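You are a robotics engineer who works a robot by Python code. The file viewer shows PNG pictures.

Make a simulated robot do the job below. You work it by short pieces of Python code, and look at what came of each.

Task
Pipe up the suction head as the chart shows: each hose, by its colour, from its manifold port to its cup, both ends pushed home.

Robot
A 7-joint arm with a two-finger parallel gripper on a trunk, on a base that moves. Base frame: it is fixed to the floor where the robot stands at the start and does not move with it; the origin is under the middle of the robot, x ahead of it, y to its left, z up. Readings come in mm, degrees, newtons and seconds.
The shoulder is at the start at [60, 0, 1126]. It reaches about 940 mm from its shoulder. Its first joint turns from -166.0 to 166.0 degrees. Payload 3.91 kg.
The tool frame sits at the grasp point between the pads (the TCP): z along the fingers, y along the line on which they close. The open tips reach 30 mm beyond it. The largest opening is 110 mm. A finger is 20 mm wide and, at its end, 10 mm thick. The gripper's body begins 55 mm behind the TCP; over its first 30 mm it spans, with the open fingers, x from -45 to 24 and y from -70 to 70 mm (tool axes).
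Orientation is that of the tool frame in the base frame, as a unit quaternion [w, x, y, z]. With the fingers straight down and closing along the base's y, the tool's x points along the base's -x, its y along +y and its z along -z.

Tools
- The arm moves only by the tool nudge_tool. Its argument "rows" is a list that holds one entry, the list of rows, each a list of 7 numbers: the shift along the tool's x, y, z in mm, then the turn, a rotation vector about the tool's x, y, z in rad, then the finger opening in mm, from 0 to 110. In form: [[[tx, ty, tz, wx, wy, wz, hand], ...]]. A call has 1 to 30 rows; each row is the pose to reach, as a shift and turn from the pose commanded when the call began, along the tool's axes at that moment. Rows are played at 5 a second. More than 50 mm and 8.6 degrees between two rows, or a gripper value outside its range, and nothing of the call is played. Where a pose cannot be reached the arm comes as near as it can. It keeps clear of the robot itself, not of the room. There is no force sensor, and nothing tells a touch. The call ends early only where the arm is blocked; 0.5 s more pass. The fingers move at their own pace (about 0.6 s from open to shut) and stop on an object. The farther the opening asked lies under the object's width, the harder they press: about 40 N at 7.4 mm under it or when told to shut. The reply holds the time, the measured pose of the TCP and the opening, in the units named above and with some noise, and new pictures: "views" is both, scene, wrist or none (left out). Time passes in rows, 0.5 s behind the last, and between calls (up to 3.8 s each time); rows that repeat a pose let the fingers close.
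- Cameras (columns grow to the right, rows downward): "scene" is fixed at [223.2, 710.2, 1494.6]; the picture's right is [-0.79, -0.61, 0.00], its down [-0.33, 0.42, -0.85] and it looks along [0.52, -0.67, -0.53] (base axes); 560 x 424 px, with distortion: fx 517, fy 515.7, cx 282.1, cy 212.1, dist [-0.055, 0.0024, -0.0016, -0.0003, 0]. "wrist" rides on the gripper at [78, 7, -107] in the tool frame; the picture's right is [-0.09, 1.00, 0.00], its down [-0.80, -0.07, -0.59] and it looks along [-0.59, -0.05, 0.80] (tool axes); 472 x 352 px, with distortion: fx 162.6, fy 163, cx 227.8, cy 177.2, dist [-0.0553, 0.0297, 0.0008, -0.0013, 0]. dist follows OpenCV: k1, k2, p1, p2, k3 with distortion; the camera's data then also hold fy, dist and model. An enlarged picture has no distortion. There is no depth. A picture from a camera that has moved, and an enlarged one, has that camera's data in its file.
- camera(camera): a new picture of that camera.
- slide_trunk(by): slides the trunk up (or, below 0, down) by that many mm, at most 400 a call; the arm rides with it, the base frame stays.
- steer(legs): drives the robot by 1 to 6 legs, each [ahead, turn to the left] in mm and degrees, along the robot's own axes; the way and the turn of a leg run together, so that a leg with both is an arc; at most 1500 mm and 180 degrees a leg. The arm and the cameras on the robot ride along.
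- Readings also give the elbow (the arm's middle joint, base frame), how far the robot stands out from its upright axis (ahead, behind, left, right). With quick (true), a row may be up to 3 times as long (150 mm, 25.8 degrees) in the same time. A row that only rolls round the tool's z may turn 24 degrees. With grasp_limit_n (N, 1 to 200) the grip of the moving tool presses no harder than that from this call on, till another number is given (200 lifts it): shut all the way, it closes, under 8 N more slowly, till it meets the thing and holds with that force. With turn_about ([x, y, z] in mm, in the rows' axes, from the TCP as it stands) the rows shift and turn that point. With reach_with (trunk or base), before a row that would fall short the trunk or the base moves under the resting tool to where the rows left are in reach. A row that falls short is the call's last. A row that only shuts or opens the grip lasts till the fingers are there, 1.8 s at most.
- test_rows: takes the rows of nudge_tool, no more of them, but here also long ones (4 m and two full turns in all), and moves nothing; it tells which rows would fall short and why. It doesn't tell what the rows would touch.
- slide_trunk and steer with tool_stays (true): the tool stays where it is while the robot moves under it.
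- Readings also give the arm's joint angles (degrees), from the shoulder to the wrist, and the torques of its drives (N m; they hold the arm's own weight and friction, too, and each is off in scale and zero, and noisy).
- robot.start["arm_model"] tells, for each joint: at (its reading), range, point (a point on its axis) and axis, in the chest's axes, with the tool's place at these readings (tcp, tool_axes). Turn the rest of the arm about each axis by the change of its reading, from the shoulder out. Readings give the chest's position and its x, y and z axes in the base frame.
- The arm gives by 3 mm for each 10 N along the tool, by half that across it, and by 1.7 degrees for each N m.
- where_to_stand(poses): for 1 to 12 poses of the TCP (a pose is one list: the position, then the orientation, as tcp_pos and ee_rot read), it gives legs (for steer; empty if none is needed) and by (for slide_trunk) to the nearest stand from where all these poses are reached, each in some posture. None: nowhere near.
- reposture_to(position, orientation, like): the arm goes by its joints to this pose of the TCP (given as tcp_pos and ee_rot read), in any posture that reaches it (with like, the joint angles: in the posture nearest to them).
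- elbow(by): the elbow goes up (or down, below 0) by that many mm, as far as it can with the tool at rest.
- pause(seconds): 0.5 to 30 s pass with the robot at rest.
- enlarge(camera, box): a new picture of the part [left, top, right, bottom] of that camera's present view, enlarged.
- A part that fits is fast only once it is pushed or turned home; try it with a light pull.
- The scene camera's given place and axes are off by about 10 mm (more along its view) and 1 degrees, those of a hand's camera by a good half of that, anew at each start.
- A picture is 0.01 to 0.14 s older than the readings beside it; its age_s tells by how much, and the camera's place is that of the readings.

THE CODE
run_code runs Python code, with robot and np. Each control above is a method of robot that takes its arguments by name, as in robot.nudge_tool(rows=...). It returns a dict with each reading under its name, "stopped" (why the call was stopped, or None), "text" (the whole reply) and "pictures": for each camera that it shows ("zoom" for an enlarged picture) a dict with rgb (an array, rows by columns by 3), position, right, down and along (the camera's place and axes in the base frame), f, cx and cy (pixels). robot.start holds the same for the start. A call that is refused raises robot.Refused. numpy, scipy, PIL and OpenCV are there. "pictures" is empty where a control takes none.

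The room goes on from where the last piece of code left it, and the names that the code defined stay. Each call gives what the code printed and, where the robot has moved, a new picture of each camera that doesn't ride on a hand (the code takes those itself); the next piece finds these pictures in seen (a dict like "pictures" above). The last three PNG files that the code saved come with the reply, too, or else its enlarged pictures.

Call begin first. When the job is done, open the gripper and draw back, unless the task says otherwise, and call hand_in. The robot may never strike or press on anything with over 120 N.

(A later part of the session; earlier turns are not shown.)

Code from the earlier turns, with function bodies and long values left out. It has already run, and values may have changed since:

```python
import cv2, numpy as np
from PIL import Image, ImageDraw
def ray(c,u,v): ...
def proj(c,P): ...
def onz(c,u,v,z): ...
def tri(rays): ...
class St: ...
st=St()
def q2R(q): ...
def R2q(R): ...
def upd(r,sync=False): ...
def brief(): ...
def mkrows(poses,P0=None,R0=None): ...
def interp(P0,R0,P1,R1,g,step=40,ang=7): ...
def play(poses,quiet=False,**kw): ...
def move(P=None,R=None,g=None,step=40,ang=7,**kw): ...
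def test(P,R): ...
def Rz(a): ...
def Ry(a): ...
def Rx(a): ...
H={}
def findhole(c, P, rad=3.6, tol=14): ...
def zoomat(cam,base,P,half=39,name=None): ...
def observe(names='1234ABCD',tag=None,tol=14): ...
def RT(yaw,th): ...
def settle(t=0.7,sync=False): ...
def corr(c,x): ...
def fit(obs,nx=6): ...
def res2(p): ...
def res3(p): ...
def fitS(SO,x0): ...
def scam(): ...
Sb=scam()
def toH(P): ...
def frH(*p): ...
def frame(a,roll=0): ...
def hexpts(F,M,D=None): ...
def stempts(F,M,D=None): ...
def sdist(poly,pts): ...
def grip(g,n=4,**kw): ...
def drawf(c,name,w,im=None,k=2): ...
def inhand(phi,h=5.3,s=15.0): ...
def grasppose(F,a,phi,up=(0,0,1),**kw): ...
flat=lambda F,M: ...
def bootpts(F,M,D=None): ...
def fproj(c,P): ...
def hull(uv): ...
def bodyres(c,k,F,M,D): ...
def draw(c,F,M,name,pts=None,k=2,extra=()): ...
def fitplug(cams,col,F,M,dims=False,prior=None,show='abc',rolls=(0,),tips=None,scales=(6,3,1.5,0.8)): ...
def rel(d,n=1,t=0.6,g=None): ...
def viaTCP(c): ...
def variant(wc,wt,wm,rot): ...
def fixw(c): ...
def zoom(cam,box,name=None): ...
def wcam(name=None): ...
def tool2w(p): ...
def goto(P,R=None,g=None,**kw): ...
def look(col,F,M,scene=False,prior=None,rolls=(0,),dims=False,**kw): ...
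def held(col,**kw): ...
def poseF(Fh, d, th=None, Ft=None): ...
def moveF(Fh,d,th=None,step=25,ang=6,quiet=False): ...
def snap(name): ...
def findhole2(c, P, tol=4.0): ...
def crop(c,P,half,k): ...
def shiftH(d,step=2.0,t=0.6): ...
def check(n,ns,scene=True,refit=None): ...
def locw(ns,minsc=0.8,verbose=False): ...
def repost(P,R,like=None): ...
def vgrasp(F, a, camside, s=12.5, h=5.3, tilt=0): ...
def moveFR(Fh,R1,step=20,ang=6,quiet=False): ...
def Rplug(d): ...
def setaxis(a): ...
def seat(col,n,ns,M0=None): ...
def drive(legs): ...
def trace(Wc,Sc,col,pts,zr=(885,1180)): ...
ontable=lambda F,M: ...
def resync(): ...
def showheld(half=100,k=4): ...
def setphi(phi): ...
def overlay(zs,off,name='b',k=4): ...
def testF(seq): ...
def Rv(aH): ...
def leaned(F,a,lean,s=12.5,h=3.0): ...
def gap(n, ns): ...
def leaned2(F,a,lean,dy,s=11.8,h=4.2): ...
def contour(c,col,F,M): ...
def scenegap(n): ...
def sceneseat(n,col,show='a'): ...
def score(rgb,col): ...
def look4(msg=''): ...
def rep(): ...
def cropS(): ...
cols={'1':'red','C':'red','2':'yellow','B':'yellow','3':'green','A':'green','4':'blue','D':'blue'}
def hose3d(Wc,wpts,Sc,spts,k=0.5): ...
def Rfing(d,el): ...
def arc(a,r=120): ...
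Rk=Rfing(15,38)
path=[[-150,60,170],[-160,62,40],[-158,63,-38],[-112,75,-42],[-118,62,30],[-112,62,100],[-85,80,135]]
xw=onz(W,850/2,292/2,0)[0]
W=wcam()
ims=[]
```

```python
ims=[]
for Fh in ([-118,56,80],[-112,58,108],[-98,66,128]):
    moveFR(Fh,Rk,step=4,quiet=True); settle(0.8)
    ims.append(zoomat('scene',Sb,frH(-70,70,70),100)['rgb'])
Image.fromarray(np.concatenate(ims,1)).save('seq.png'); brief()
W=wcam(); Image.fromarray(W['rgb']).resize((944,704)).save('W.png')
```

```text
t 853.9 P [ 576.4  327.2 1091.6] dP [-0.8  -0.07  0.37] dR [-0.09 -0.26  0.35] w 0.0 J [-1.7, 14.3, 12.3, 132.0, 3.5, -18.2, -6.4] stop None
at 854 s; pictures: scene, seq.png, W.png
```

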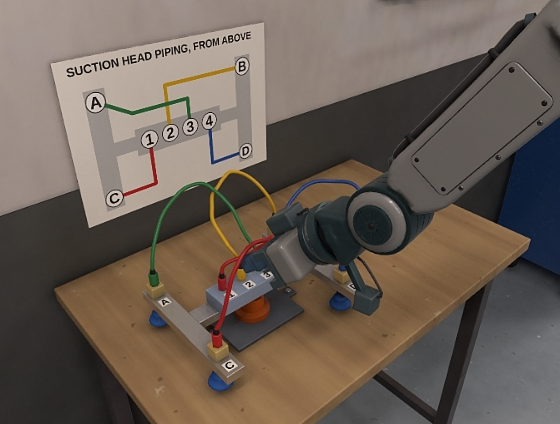

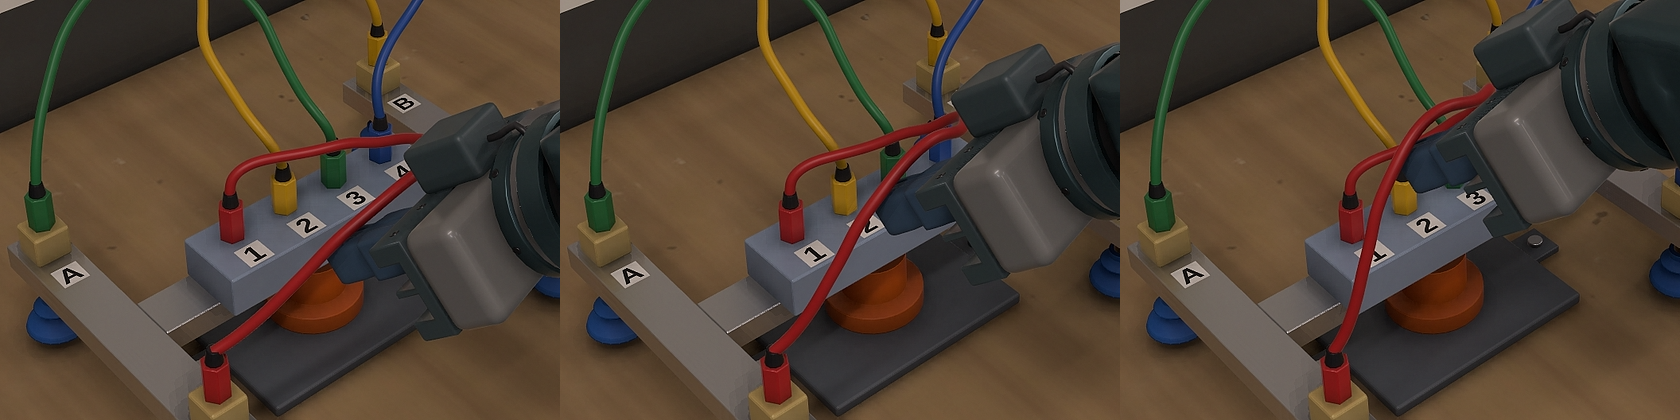

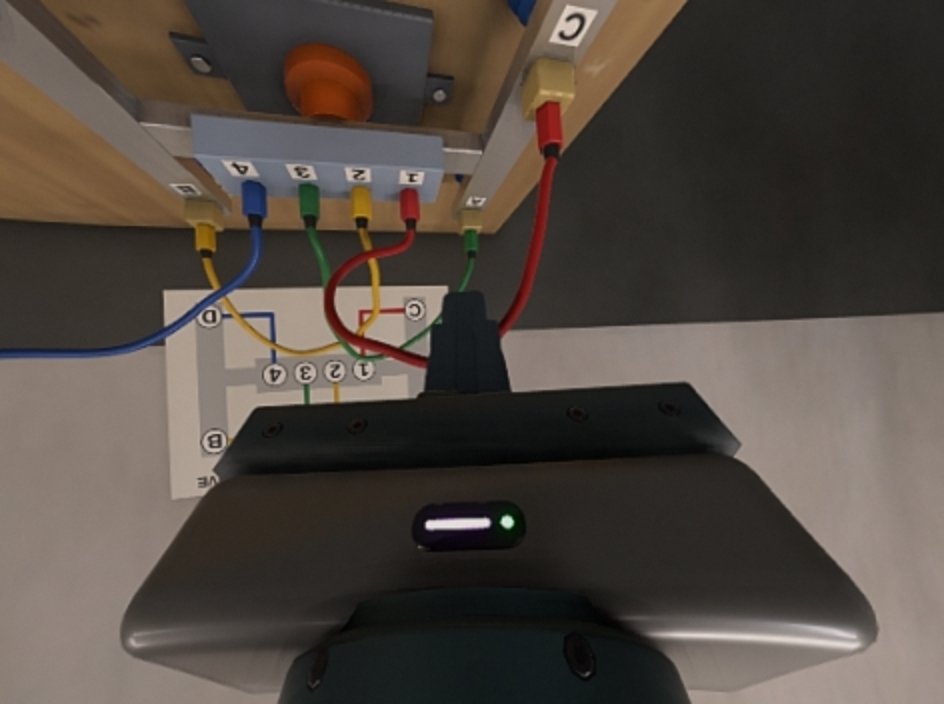

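```python
ims=[]
for Fh in ([-86,80,138],[-72,92,142]):
    moveFR(Fh,Rk,step=3,quiet=True); settle(1.5)
    ims.append(zoomat('scene',Sb,frH(-60,95,80),100)['rgb'])
Image.fromarray(np.concatenate(ims,1)).save('seq.png'); brief()
W=wcam(); Image.fromarray(W['rgb']).resize((944,704)).save('W.png')
```

```text
t 860.5 P [ 607.2  349.5 1103.3] dP [-0.18  1.23 -1.93] dR [-0.1  -0.11  0.35] w 0.0 J [-8.8, 16.0, 7.9, 125.8, 11.3, -14.1, -11.7] stop None
at 860 s; pictures: scene, seq.png, W.png
```

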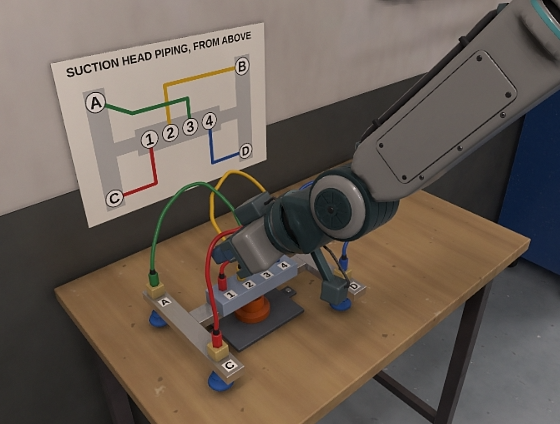

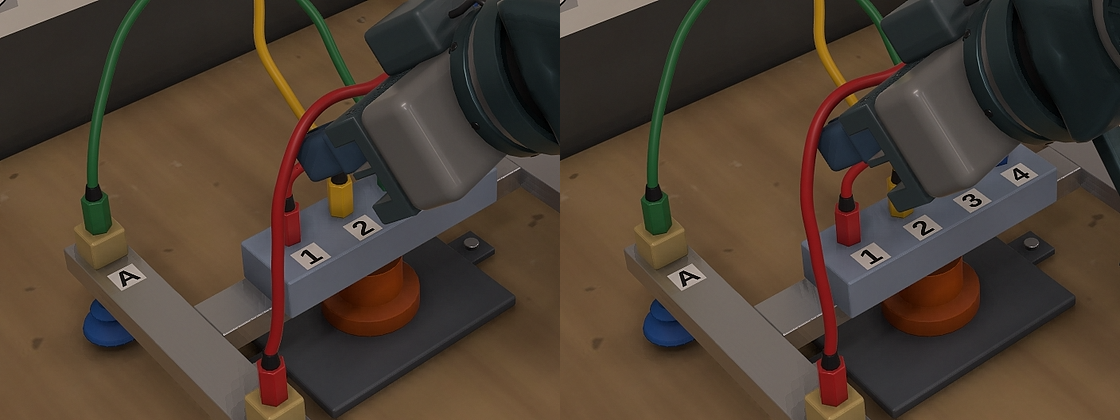

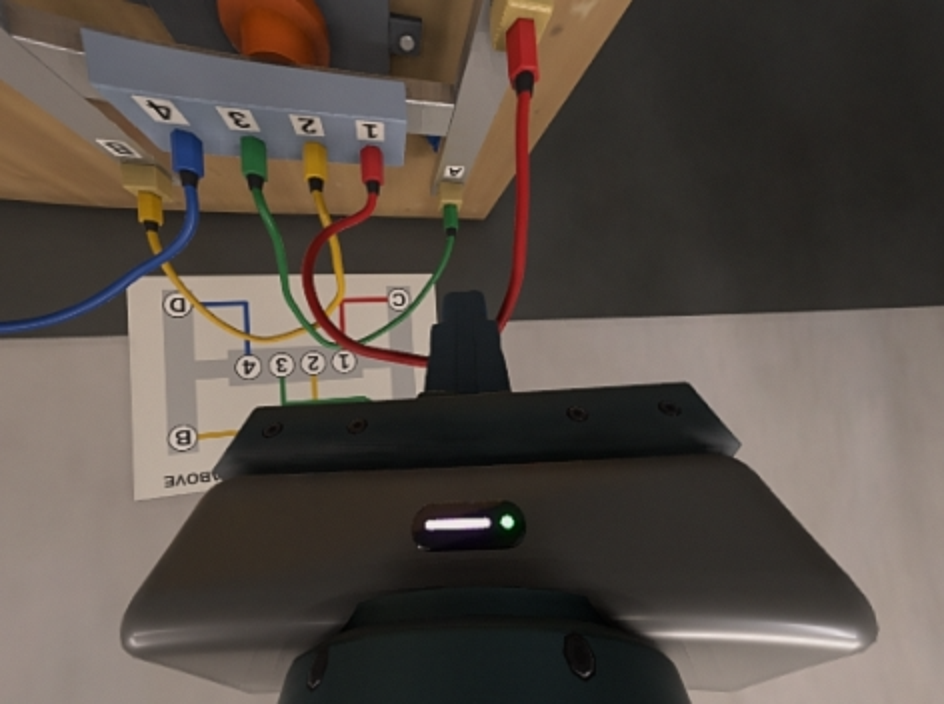

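```python
ims=[]
for Fh in ([-88,65,122],[-104,45,92],[-114,35,58]):
    moveFR(Fh,Rk,step=3,quiet=True); settle(1.0)
    b=wcam(); ims.append(cv2.resize(b['rgb'],(563,420)))
Image.fromarray(np.concatenate(ims,1)).save('seq.png'); brief()
zs=zoomat('scene',Sb,frH(-70,70,50),100,'zs')
```

```text
t 872.4 P [ 554.7  300.6 1021.1] dP [-1.28  1.02 -0.13] dR [-0.15 -0.11  0.19] w 0.0 J [3.0, 22.9, 12.7, 137.8, -3.0, -32.0, -5.1] stop None
at 872 s; pictures: scene, seq.png, zs.png
```

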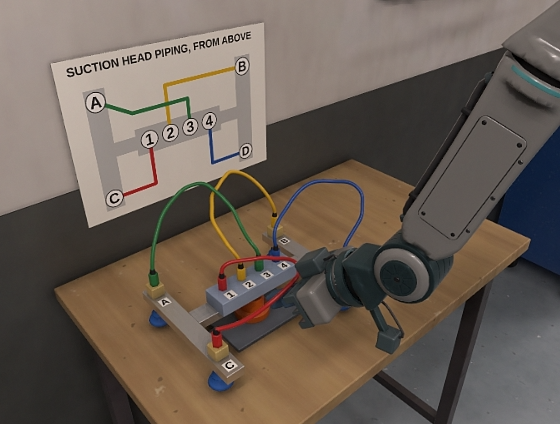

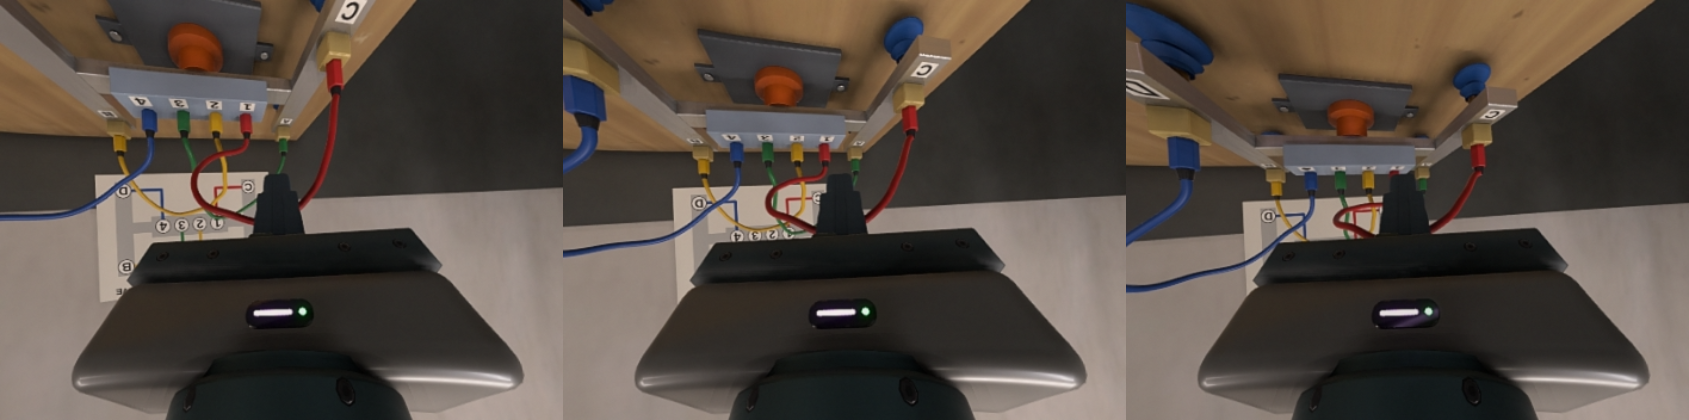

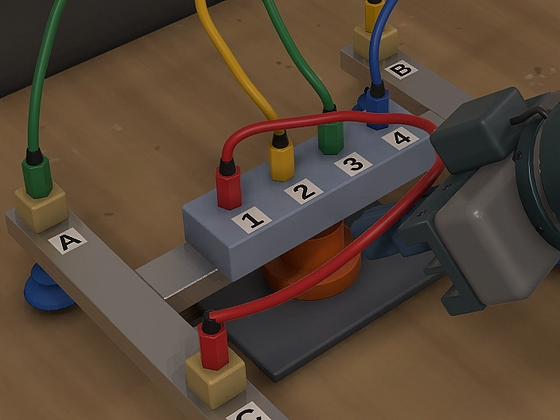

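```python
Rk2=Rfing(45,35)
def arcr(a,r=120): 
    c=np.cos(np.radians(a)); return [-42-0.64*r*c,90-0.77*r*c,26+r*np.sin(np.radians(a))]
print(testF([(arcr(a),Rk2) for a in (30,60,90,105)]))
ims=[]
moveFR([-108,22,80],Rfing(30,36),step=4,ang=3,quiet=True)
moveFR(arcr(45),Rk2,step=4,ang=3,quiet=True); settle(0.6); ims.append(zoomat('scene',Sb,frH(-50,70,70),100)['rgb'])
for a in (60,75):
    moveFR(arcr(a),Rk2,step=4,quiet=True); settle(0.8); ims.append(zoomat('scene',Sb,frH(-50,70,70),100)['rgb'])
Image.fromarray(np.concatenate(ims,1)).save('seq.png'); brief()
W=wcam(); Image.fromarray(W['rgb']).resize((944,704)).save('W.png')
```

```text
every row is in reach
t 882.5 P [ 614.6  317.3 1104.2] dP [-0.16  1.09 -0.42] dR [-0.04  0.14  0.22] w 0.0 J [32.4, 25.4, 38.6, 119.6, -86.8, -21.4, 47.8] stop None
at 883 s; pictures: scene, seq.png, W.png
```

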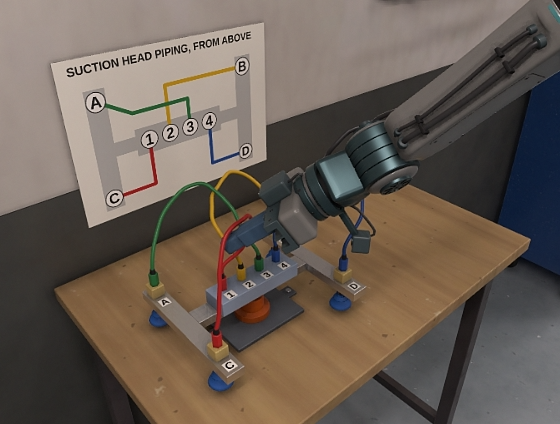

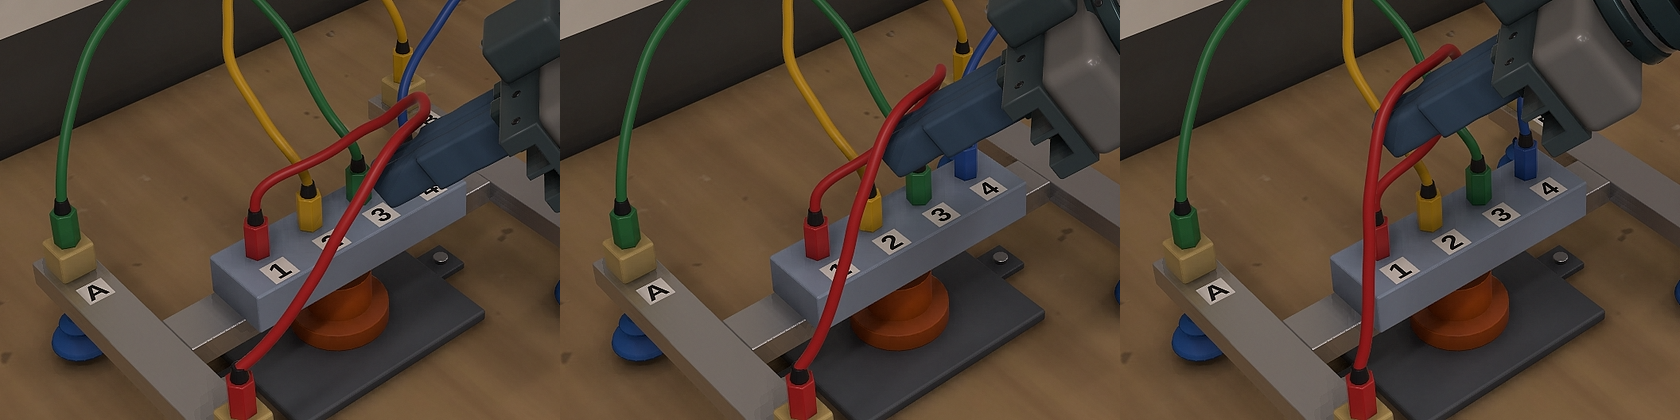

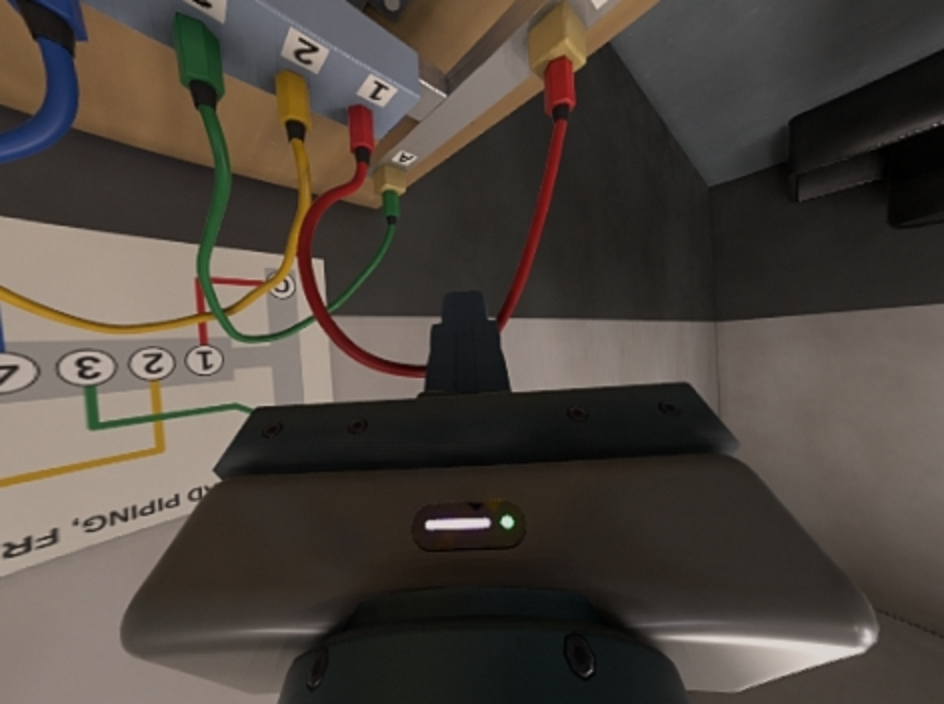

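```python
ims=[]
for Fh in ([-42,56,148],[-22,62,154],[-6,76,152]):
    moveFR(Fh,Rk2,step=3,quiet=True); settle(1.0); ims.append(zoomat('scene',Sb,frH(-30,70,80),100)['rgb'])
Image.fromarray(np.concatenate(ims,1)).save('seq.png'); brief()
W=wcam(); Image.fromarray(W['rgb']).resize((944,704)).save('W.png')
```

```text
t 891.3 P [ 670.5  316.3 1114.6] dP [-1.01  0.2  -0.11] dR [-0.06  0.19  0.19] w 0.0 J [25.5, 30.1, 33.9, 108.1, -101.9, -20.5, 64.2] stop None
at 891 s; pictures: scene, seq.png, W.png
```

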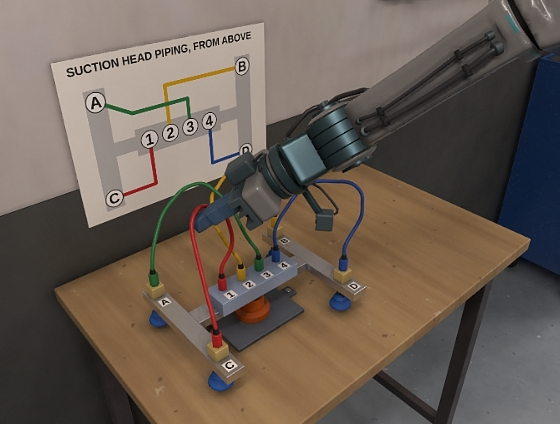

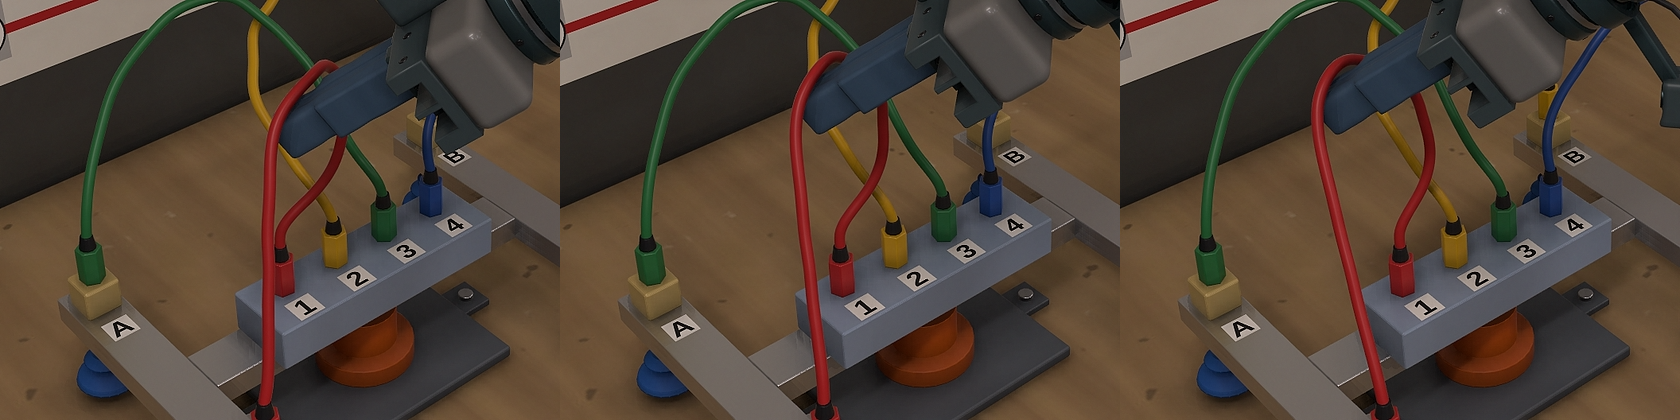

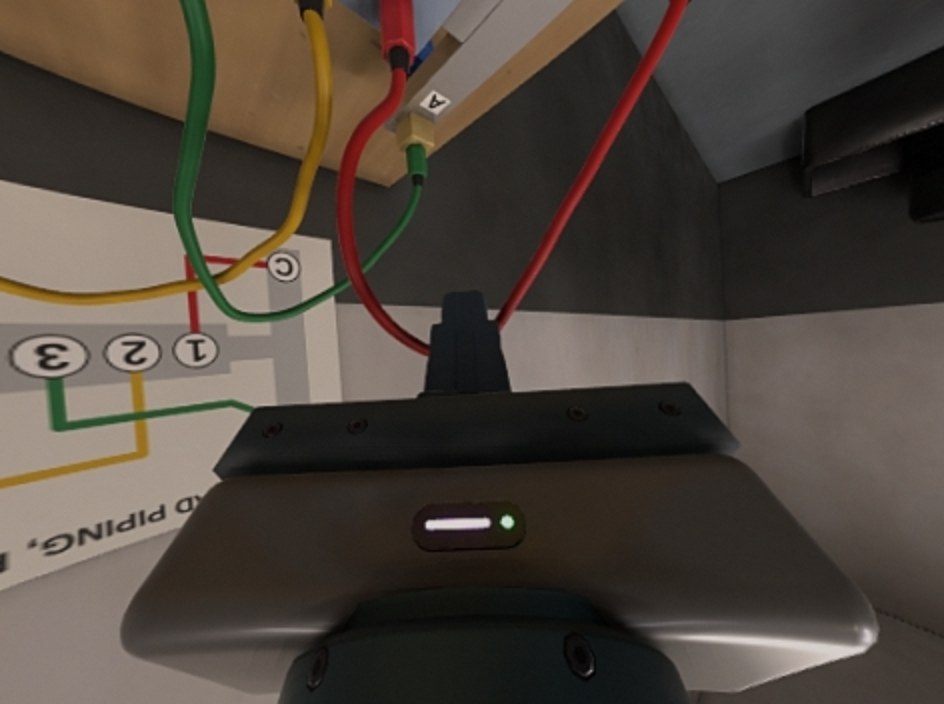

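```python
ims=[]
for Fh in ([-18,92,135],[-45,75,115],[-75,45,98]):
    moveFR(Fh,Rk2,step=3,quiet=True); settle(1.0); ims.append(zoomat('scene',Sb,frH(-40,70,70),100)['rgb'])
Image.fromarray(np.concatenate(ims,1)).save('seq.png'); brief()
W=wcam(); Image.fromarray(W['rgb']).resize((944,704)).save('W.png')
```

```text
t 902.9 P [ 598.3  298.1 1059.8] dP [ 0.18  0.33 -0.91] dR [-0.06  0.19  0.19] w 0.0 J [34.2, 29.7, 37.1, 123.4, -75.5, -23.4, 30.7] stop None
at 903 s; pictures: scene, seq.png, W.png
```

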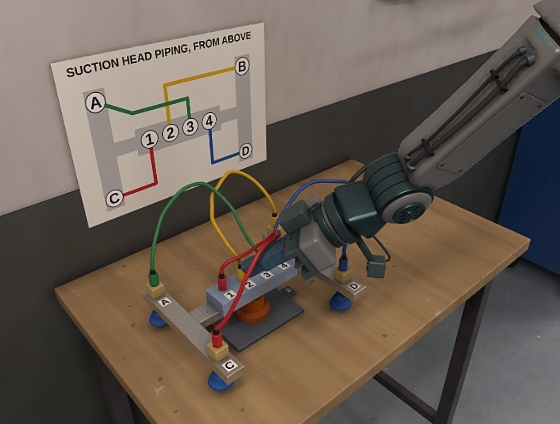

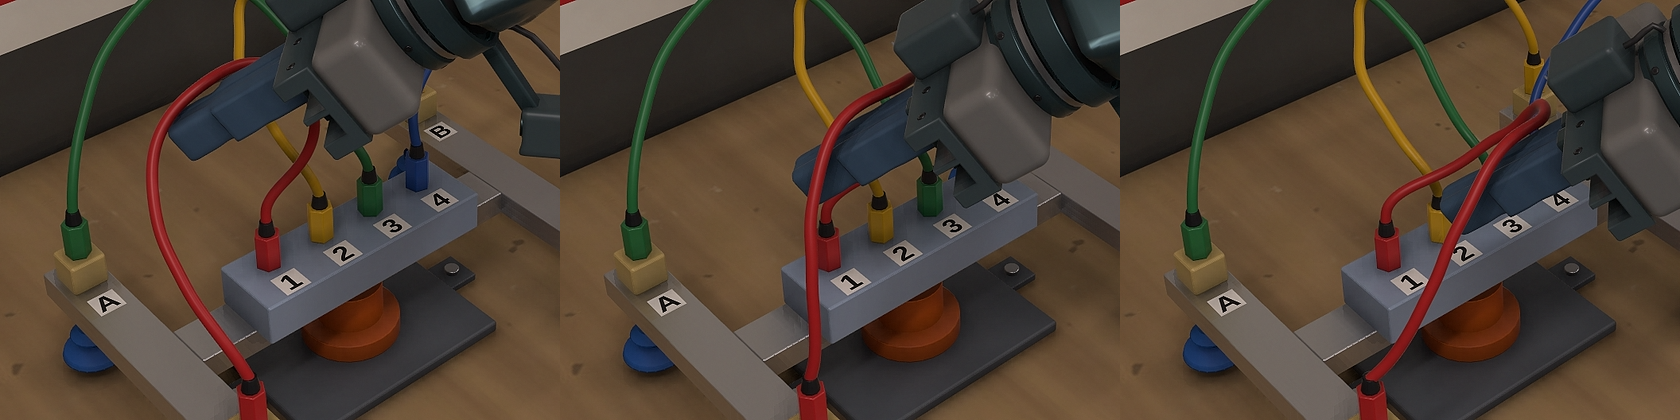

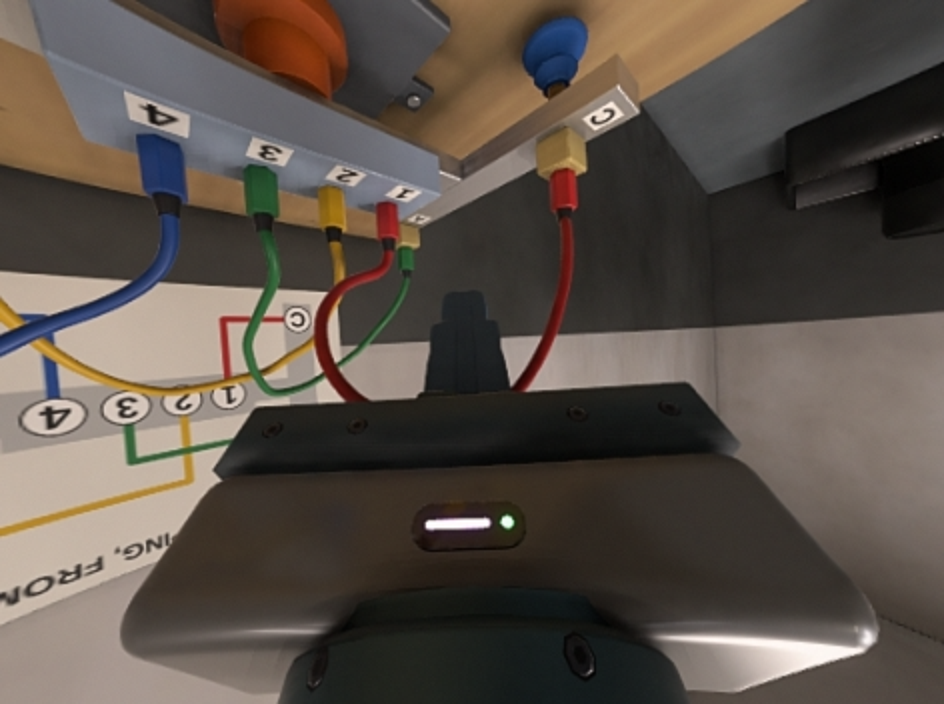

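```python
ims=[]
for Fh,R_ in (([-104,32,66],Rfing(28,37)),([-116,38,25],Rk),([-116,52,-15],Rk)):
    moveFR(Fh,R_,step=3,ang=2,quiet=True); settle(1.0); ims.append(zoomat('scene',Sb,frH(-70,65,30),90)['rgb'])
Image.fromarray(np.concatenate(ims,1)).save('seq.png'); brief()
```

```text
t 916.1 P [557.2 317.7 948.6] dP [0.19 1.03 0.37] dR [0.1  0.   0.19] w 0.0 J [-0.7, 35.9, 11.9, 137.0, 1.3, -44.1, -8.9] stop None
at 916 s; pictures: scene, seq.png
```

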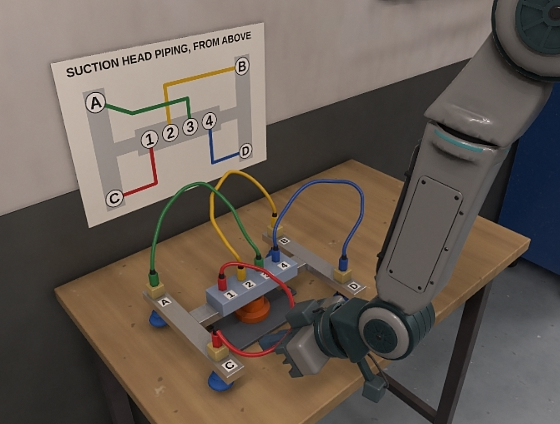

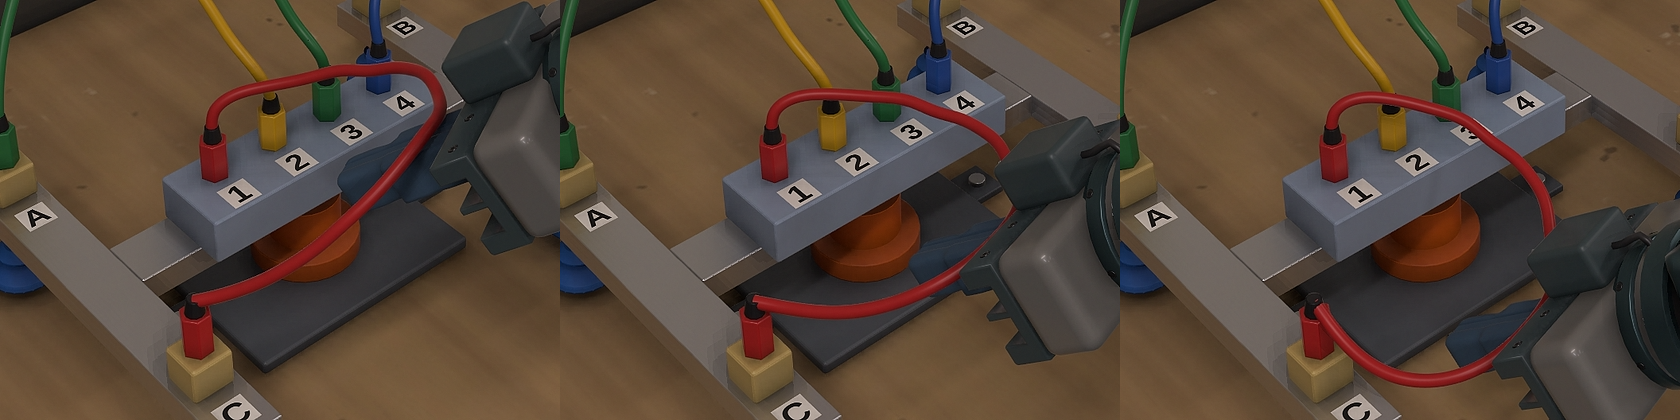

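```python
ims=[]
for Fh in ([-118,58,-45],[-150,50,-46],[-195,38,-44]):
    moveFR(Fh,Rk,step=3,quiet=True); settle(0.8); ims.append(zoomat('scene',Sb,frH(-90,65,0),90)['rgb'])
Image.fromarray(np.concatenate(ims,1)).save('seq.png'); brief()
```

```text
!!! time_s: 925.3
tcp_pos: [492.4, 317.9, 917.5]
ee_rot: [0.438, -0.039, 0.898, 0.02]
gripper_width: 0.0
joint angles: [-1.3, 40.3, 11.1, 146.7, 0.8, -58.2, -8.9]
joint torques: [-0.38, -15.81, 0.65, -0.37, -0.26, -0.81, 0.06]
elbow: [332.7, 262.4, 1395.9]
out of reach, approached as far as the arm can: row 12 (row 12: joint 4 at its end (1 is at the shoulder); short by 4.0 mm and 0.0 degrees)
joints allow a turn about the tool's z of: [290.0, -280.0]
trunk travel left (down, up): [-572.0, 38.0]
robot x, y, heading: [5.8, 303.6, -9.7]
stands out: [511.0, 258.0, 258.0, 258.0]
chest position: [2.1, 302.9, 1126.1]
chest axes: [[0.9859, -0.1671, 0.0], [0.1671, 0.9859, -0.0001], [0.0, 0.0001, 1.0]]
t 925.3 P [492.4 317.9 917.5] dP [15.62  1.06 -1.73] dR [0.1  0.   0.19] w 0.0 J [-1.3, 40.3, 11.1, 146.7, 0.8, -58.2, -8.9] stop None
Traceback (most recent call last):
  File "code169", line 3, in <module>
    moveFR(Fh,Rk,step=3,quiet=True); settle(0.8); ims.append(zoomat('scene',Sb,frH(-90,65,0),90)['rgb'])
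    ~~~~~~^^^^^^^^^^^^^^^^^^^^^^^^^
  File "code48", line 6, in moveFR
    return play([(p-R@st.Ft,R,g) for p,R,g in interp(F0,st.cR,F1,R1,st.g,step,ang)],quiet=quiet)
  File "code6", line 27, in play
    print('!!!',r['text']); brief(); upd(r,True); raise RuntimeError('stopped')
                                                  ^^^^^^^^^^^^^^^^^^^^^^^^^^^^^
RuntimeError: stopped
at 925 s; pictures: scene, 1748_zoom.png, 1751_zoom.png
```

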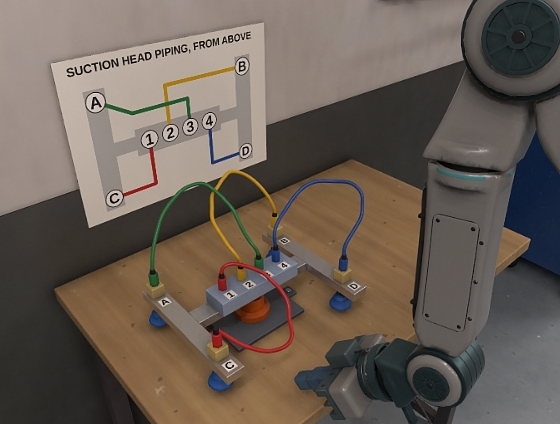

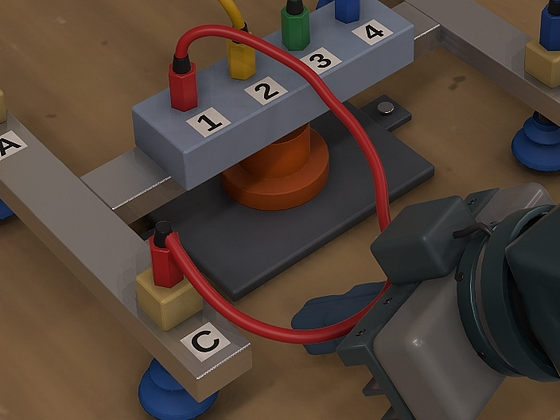

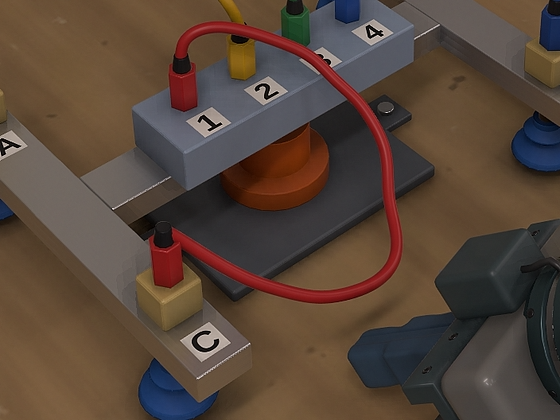

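```python
resync(); print(toH(tool2w(st.Ft)))
seq=[([-172,44,-10],Rfing(15,52)),([-165,46,70],Rfing(15,72)),([-160,46,170],Rfing(15,90))]
print(testF(seq))
for Fh,R_ in seq: moveFR(Fh,R_,step=8,ang=4,quiet=True)
grip(40,4); settle(1.0)
zs=zoomat('scene',Sb,frH(-70,65,10),80,'zs')
```

```text
[-179.6    41.74  -45.62]
every row is in reach
t 934.2 P [ 512.6  318.7 1142.7] dP [-0.14  0.16 -0.33] dR [-0.23 -0.01  0.1 ] w 40.2 J [-21.0, 14.3, -9.4, 105.2, 2.6, 60.9, -3.8] stop None
at 935 s; pictures: scene, zs.png
```

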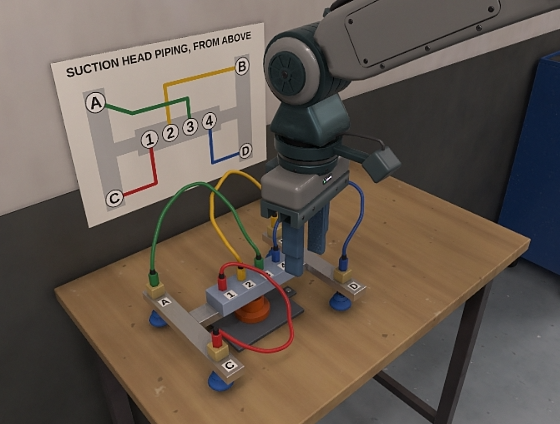

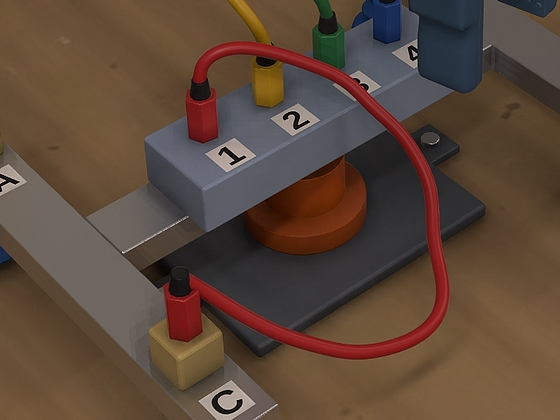

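```python
st.Ft=np.array([-10,0,5.])
Rc=Rfing(0,42); Fc=[-125,-25,105]
print(testF([(Fc,Rc)]))
moveFR([-135,-10,160],Rfing(5,65),step=12,ang=5,quiet=True)
moveFR(Fc,Rc,step=10,ang=5,quiet=True); settle(0.8); brief()
b=wcam(); Image.fromarray(b['rgb']).resize((944,704)).save('W.png')
tiles=[]
for n in ['1','2','3','4','A','B','C','D']:
    z=zoomat('wrist',b,H[n]+[0,0,10],39)
    if z is None: tiles.append(np.zeros((300,300,3),np.uint8)); continue
    uv=proj(z,H[n]+[0,0,10])[0]; s=z['f']/((H[n]-z['position'])@z['along']); hw=24*s
    im=Image.fromarray(z['rgb']).crop((uv[0]-hw,uv[1]-hw,uv[0]+hw,uv[1]+hw)).resize((300,300),Image.BICUBIC).rotate(180)
    tiles.append(np.array(im))
Image.fromarray(np.concatenate([np.concatenate(tiles[:4],1),np.concatenate(tiles[4:],1)],0)).save('side.png')
```

```text
every row is in reach
t 939.3 P [ 533.8  246.6 1068.5] dP [-0.57  1.45 -0.44] dR [-0.16  0.54 -0.09] w 40.2 J [-29.4, 13.1, -25.3, 137.7, 0.8, -16.9, 6.7] stop None
at 939 s; pictures: scene, W.png, side.png
```

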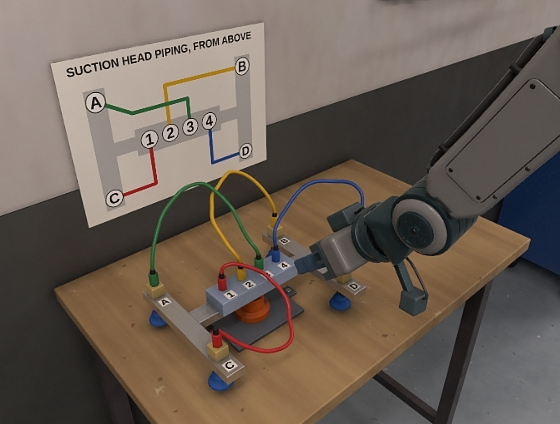

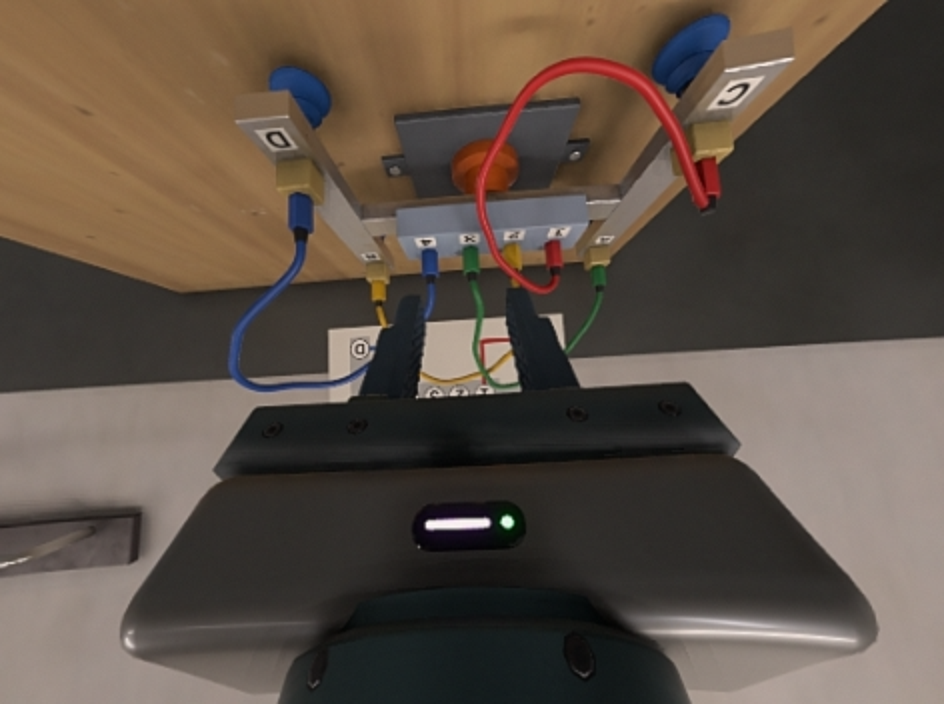

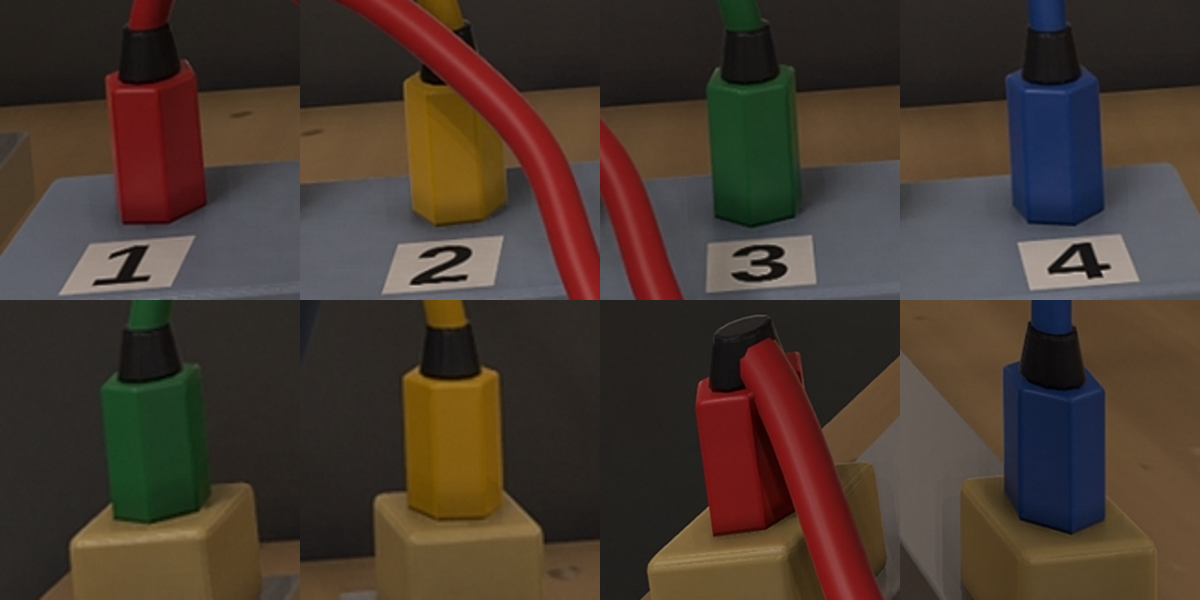

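```python
moveFR([-150,-25,190],Rfing(0,70),step=10,ang=5,quiet=True)
moveFR([-200,-120,290],Rfing(-10,90),step=15,ang=5,quiet=True)
grip(80,4); settle(5.0); brief()
import io,contextlib
for n in ['1','2','3','4','A','B','C','D']:
    f=io.StringIO()
    with contextlib.redirect_stdout(f): sceneseat(n,cols[n])
    print(cols[n],f.getvalue().strip().splitlines()[-1])
zoom('scene',[40,15,290,235],'chart')
zs=zoomat('scene',Sb,frH(0,-10,30),150,'zs')
```

```text
t 945.0 P [ 446.   167.5 1263.7] dP [1.36 1.   0.67] dR [0.02 0.11 0.02] w 80.0 J [-29.1, 3.2, -39.3, 99.5, 2.0, 78.1, -0.1] stop None
t 950.0 P [ 446.1  167.5 1263.7] dP [1.46 1.   0.67] dR [0.02 0.11 0.02] w 80.0 J [-29.1, 3.2, -39.3, 99.5, 2.0, 78.1, -0.1] stop None
red    gap 1 0.25
yellow    gap 2 0.32
green    gap 3 0.47
blue    gap 4 -0.62
green    gap A 0.39
yellow    gap B 0.04
red    gap C 0.23
blue    gap D 0.35
at 950 s; pictures: scene, chart.png, zs.png
```

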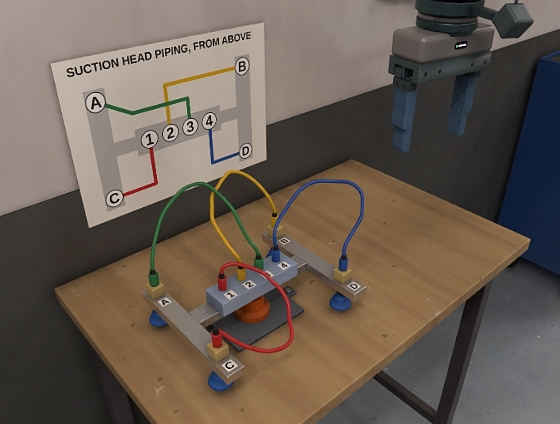

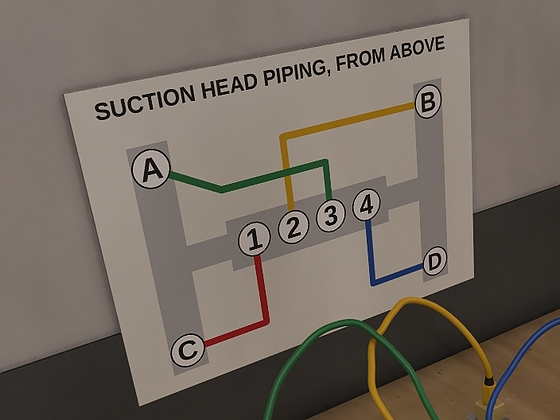

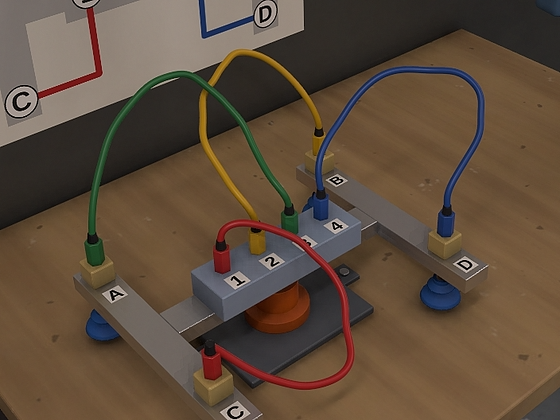

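Request:
hand_in()

```text
Handed in.
```

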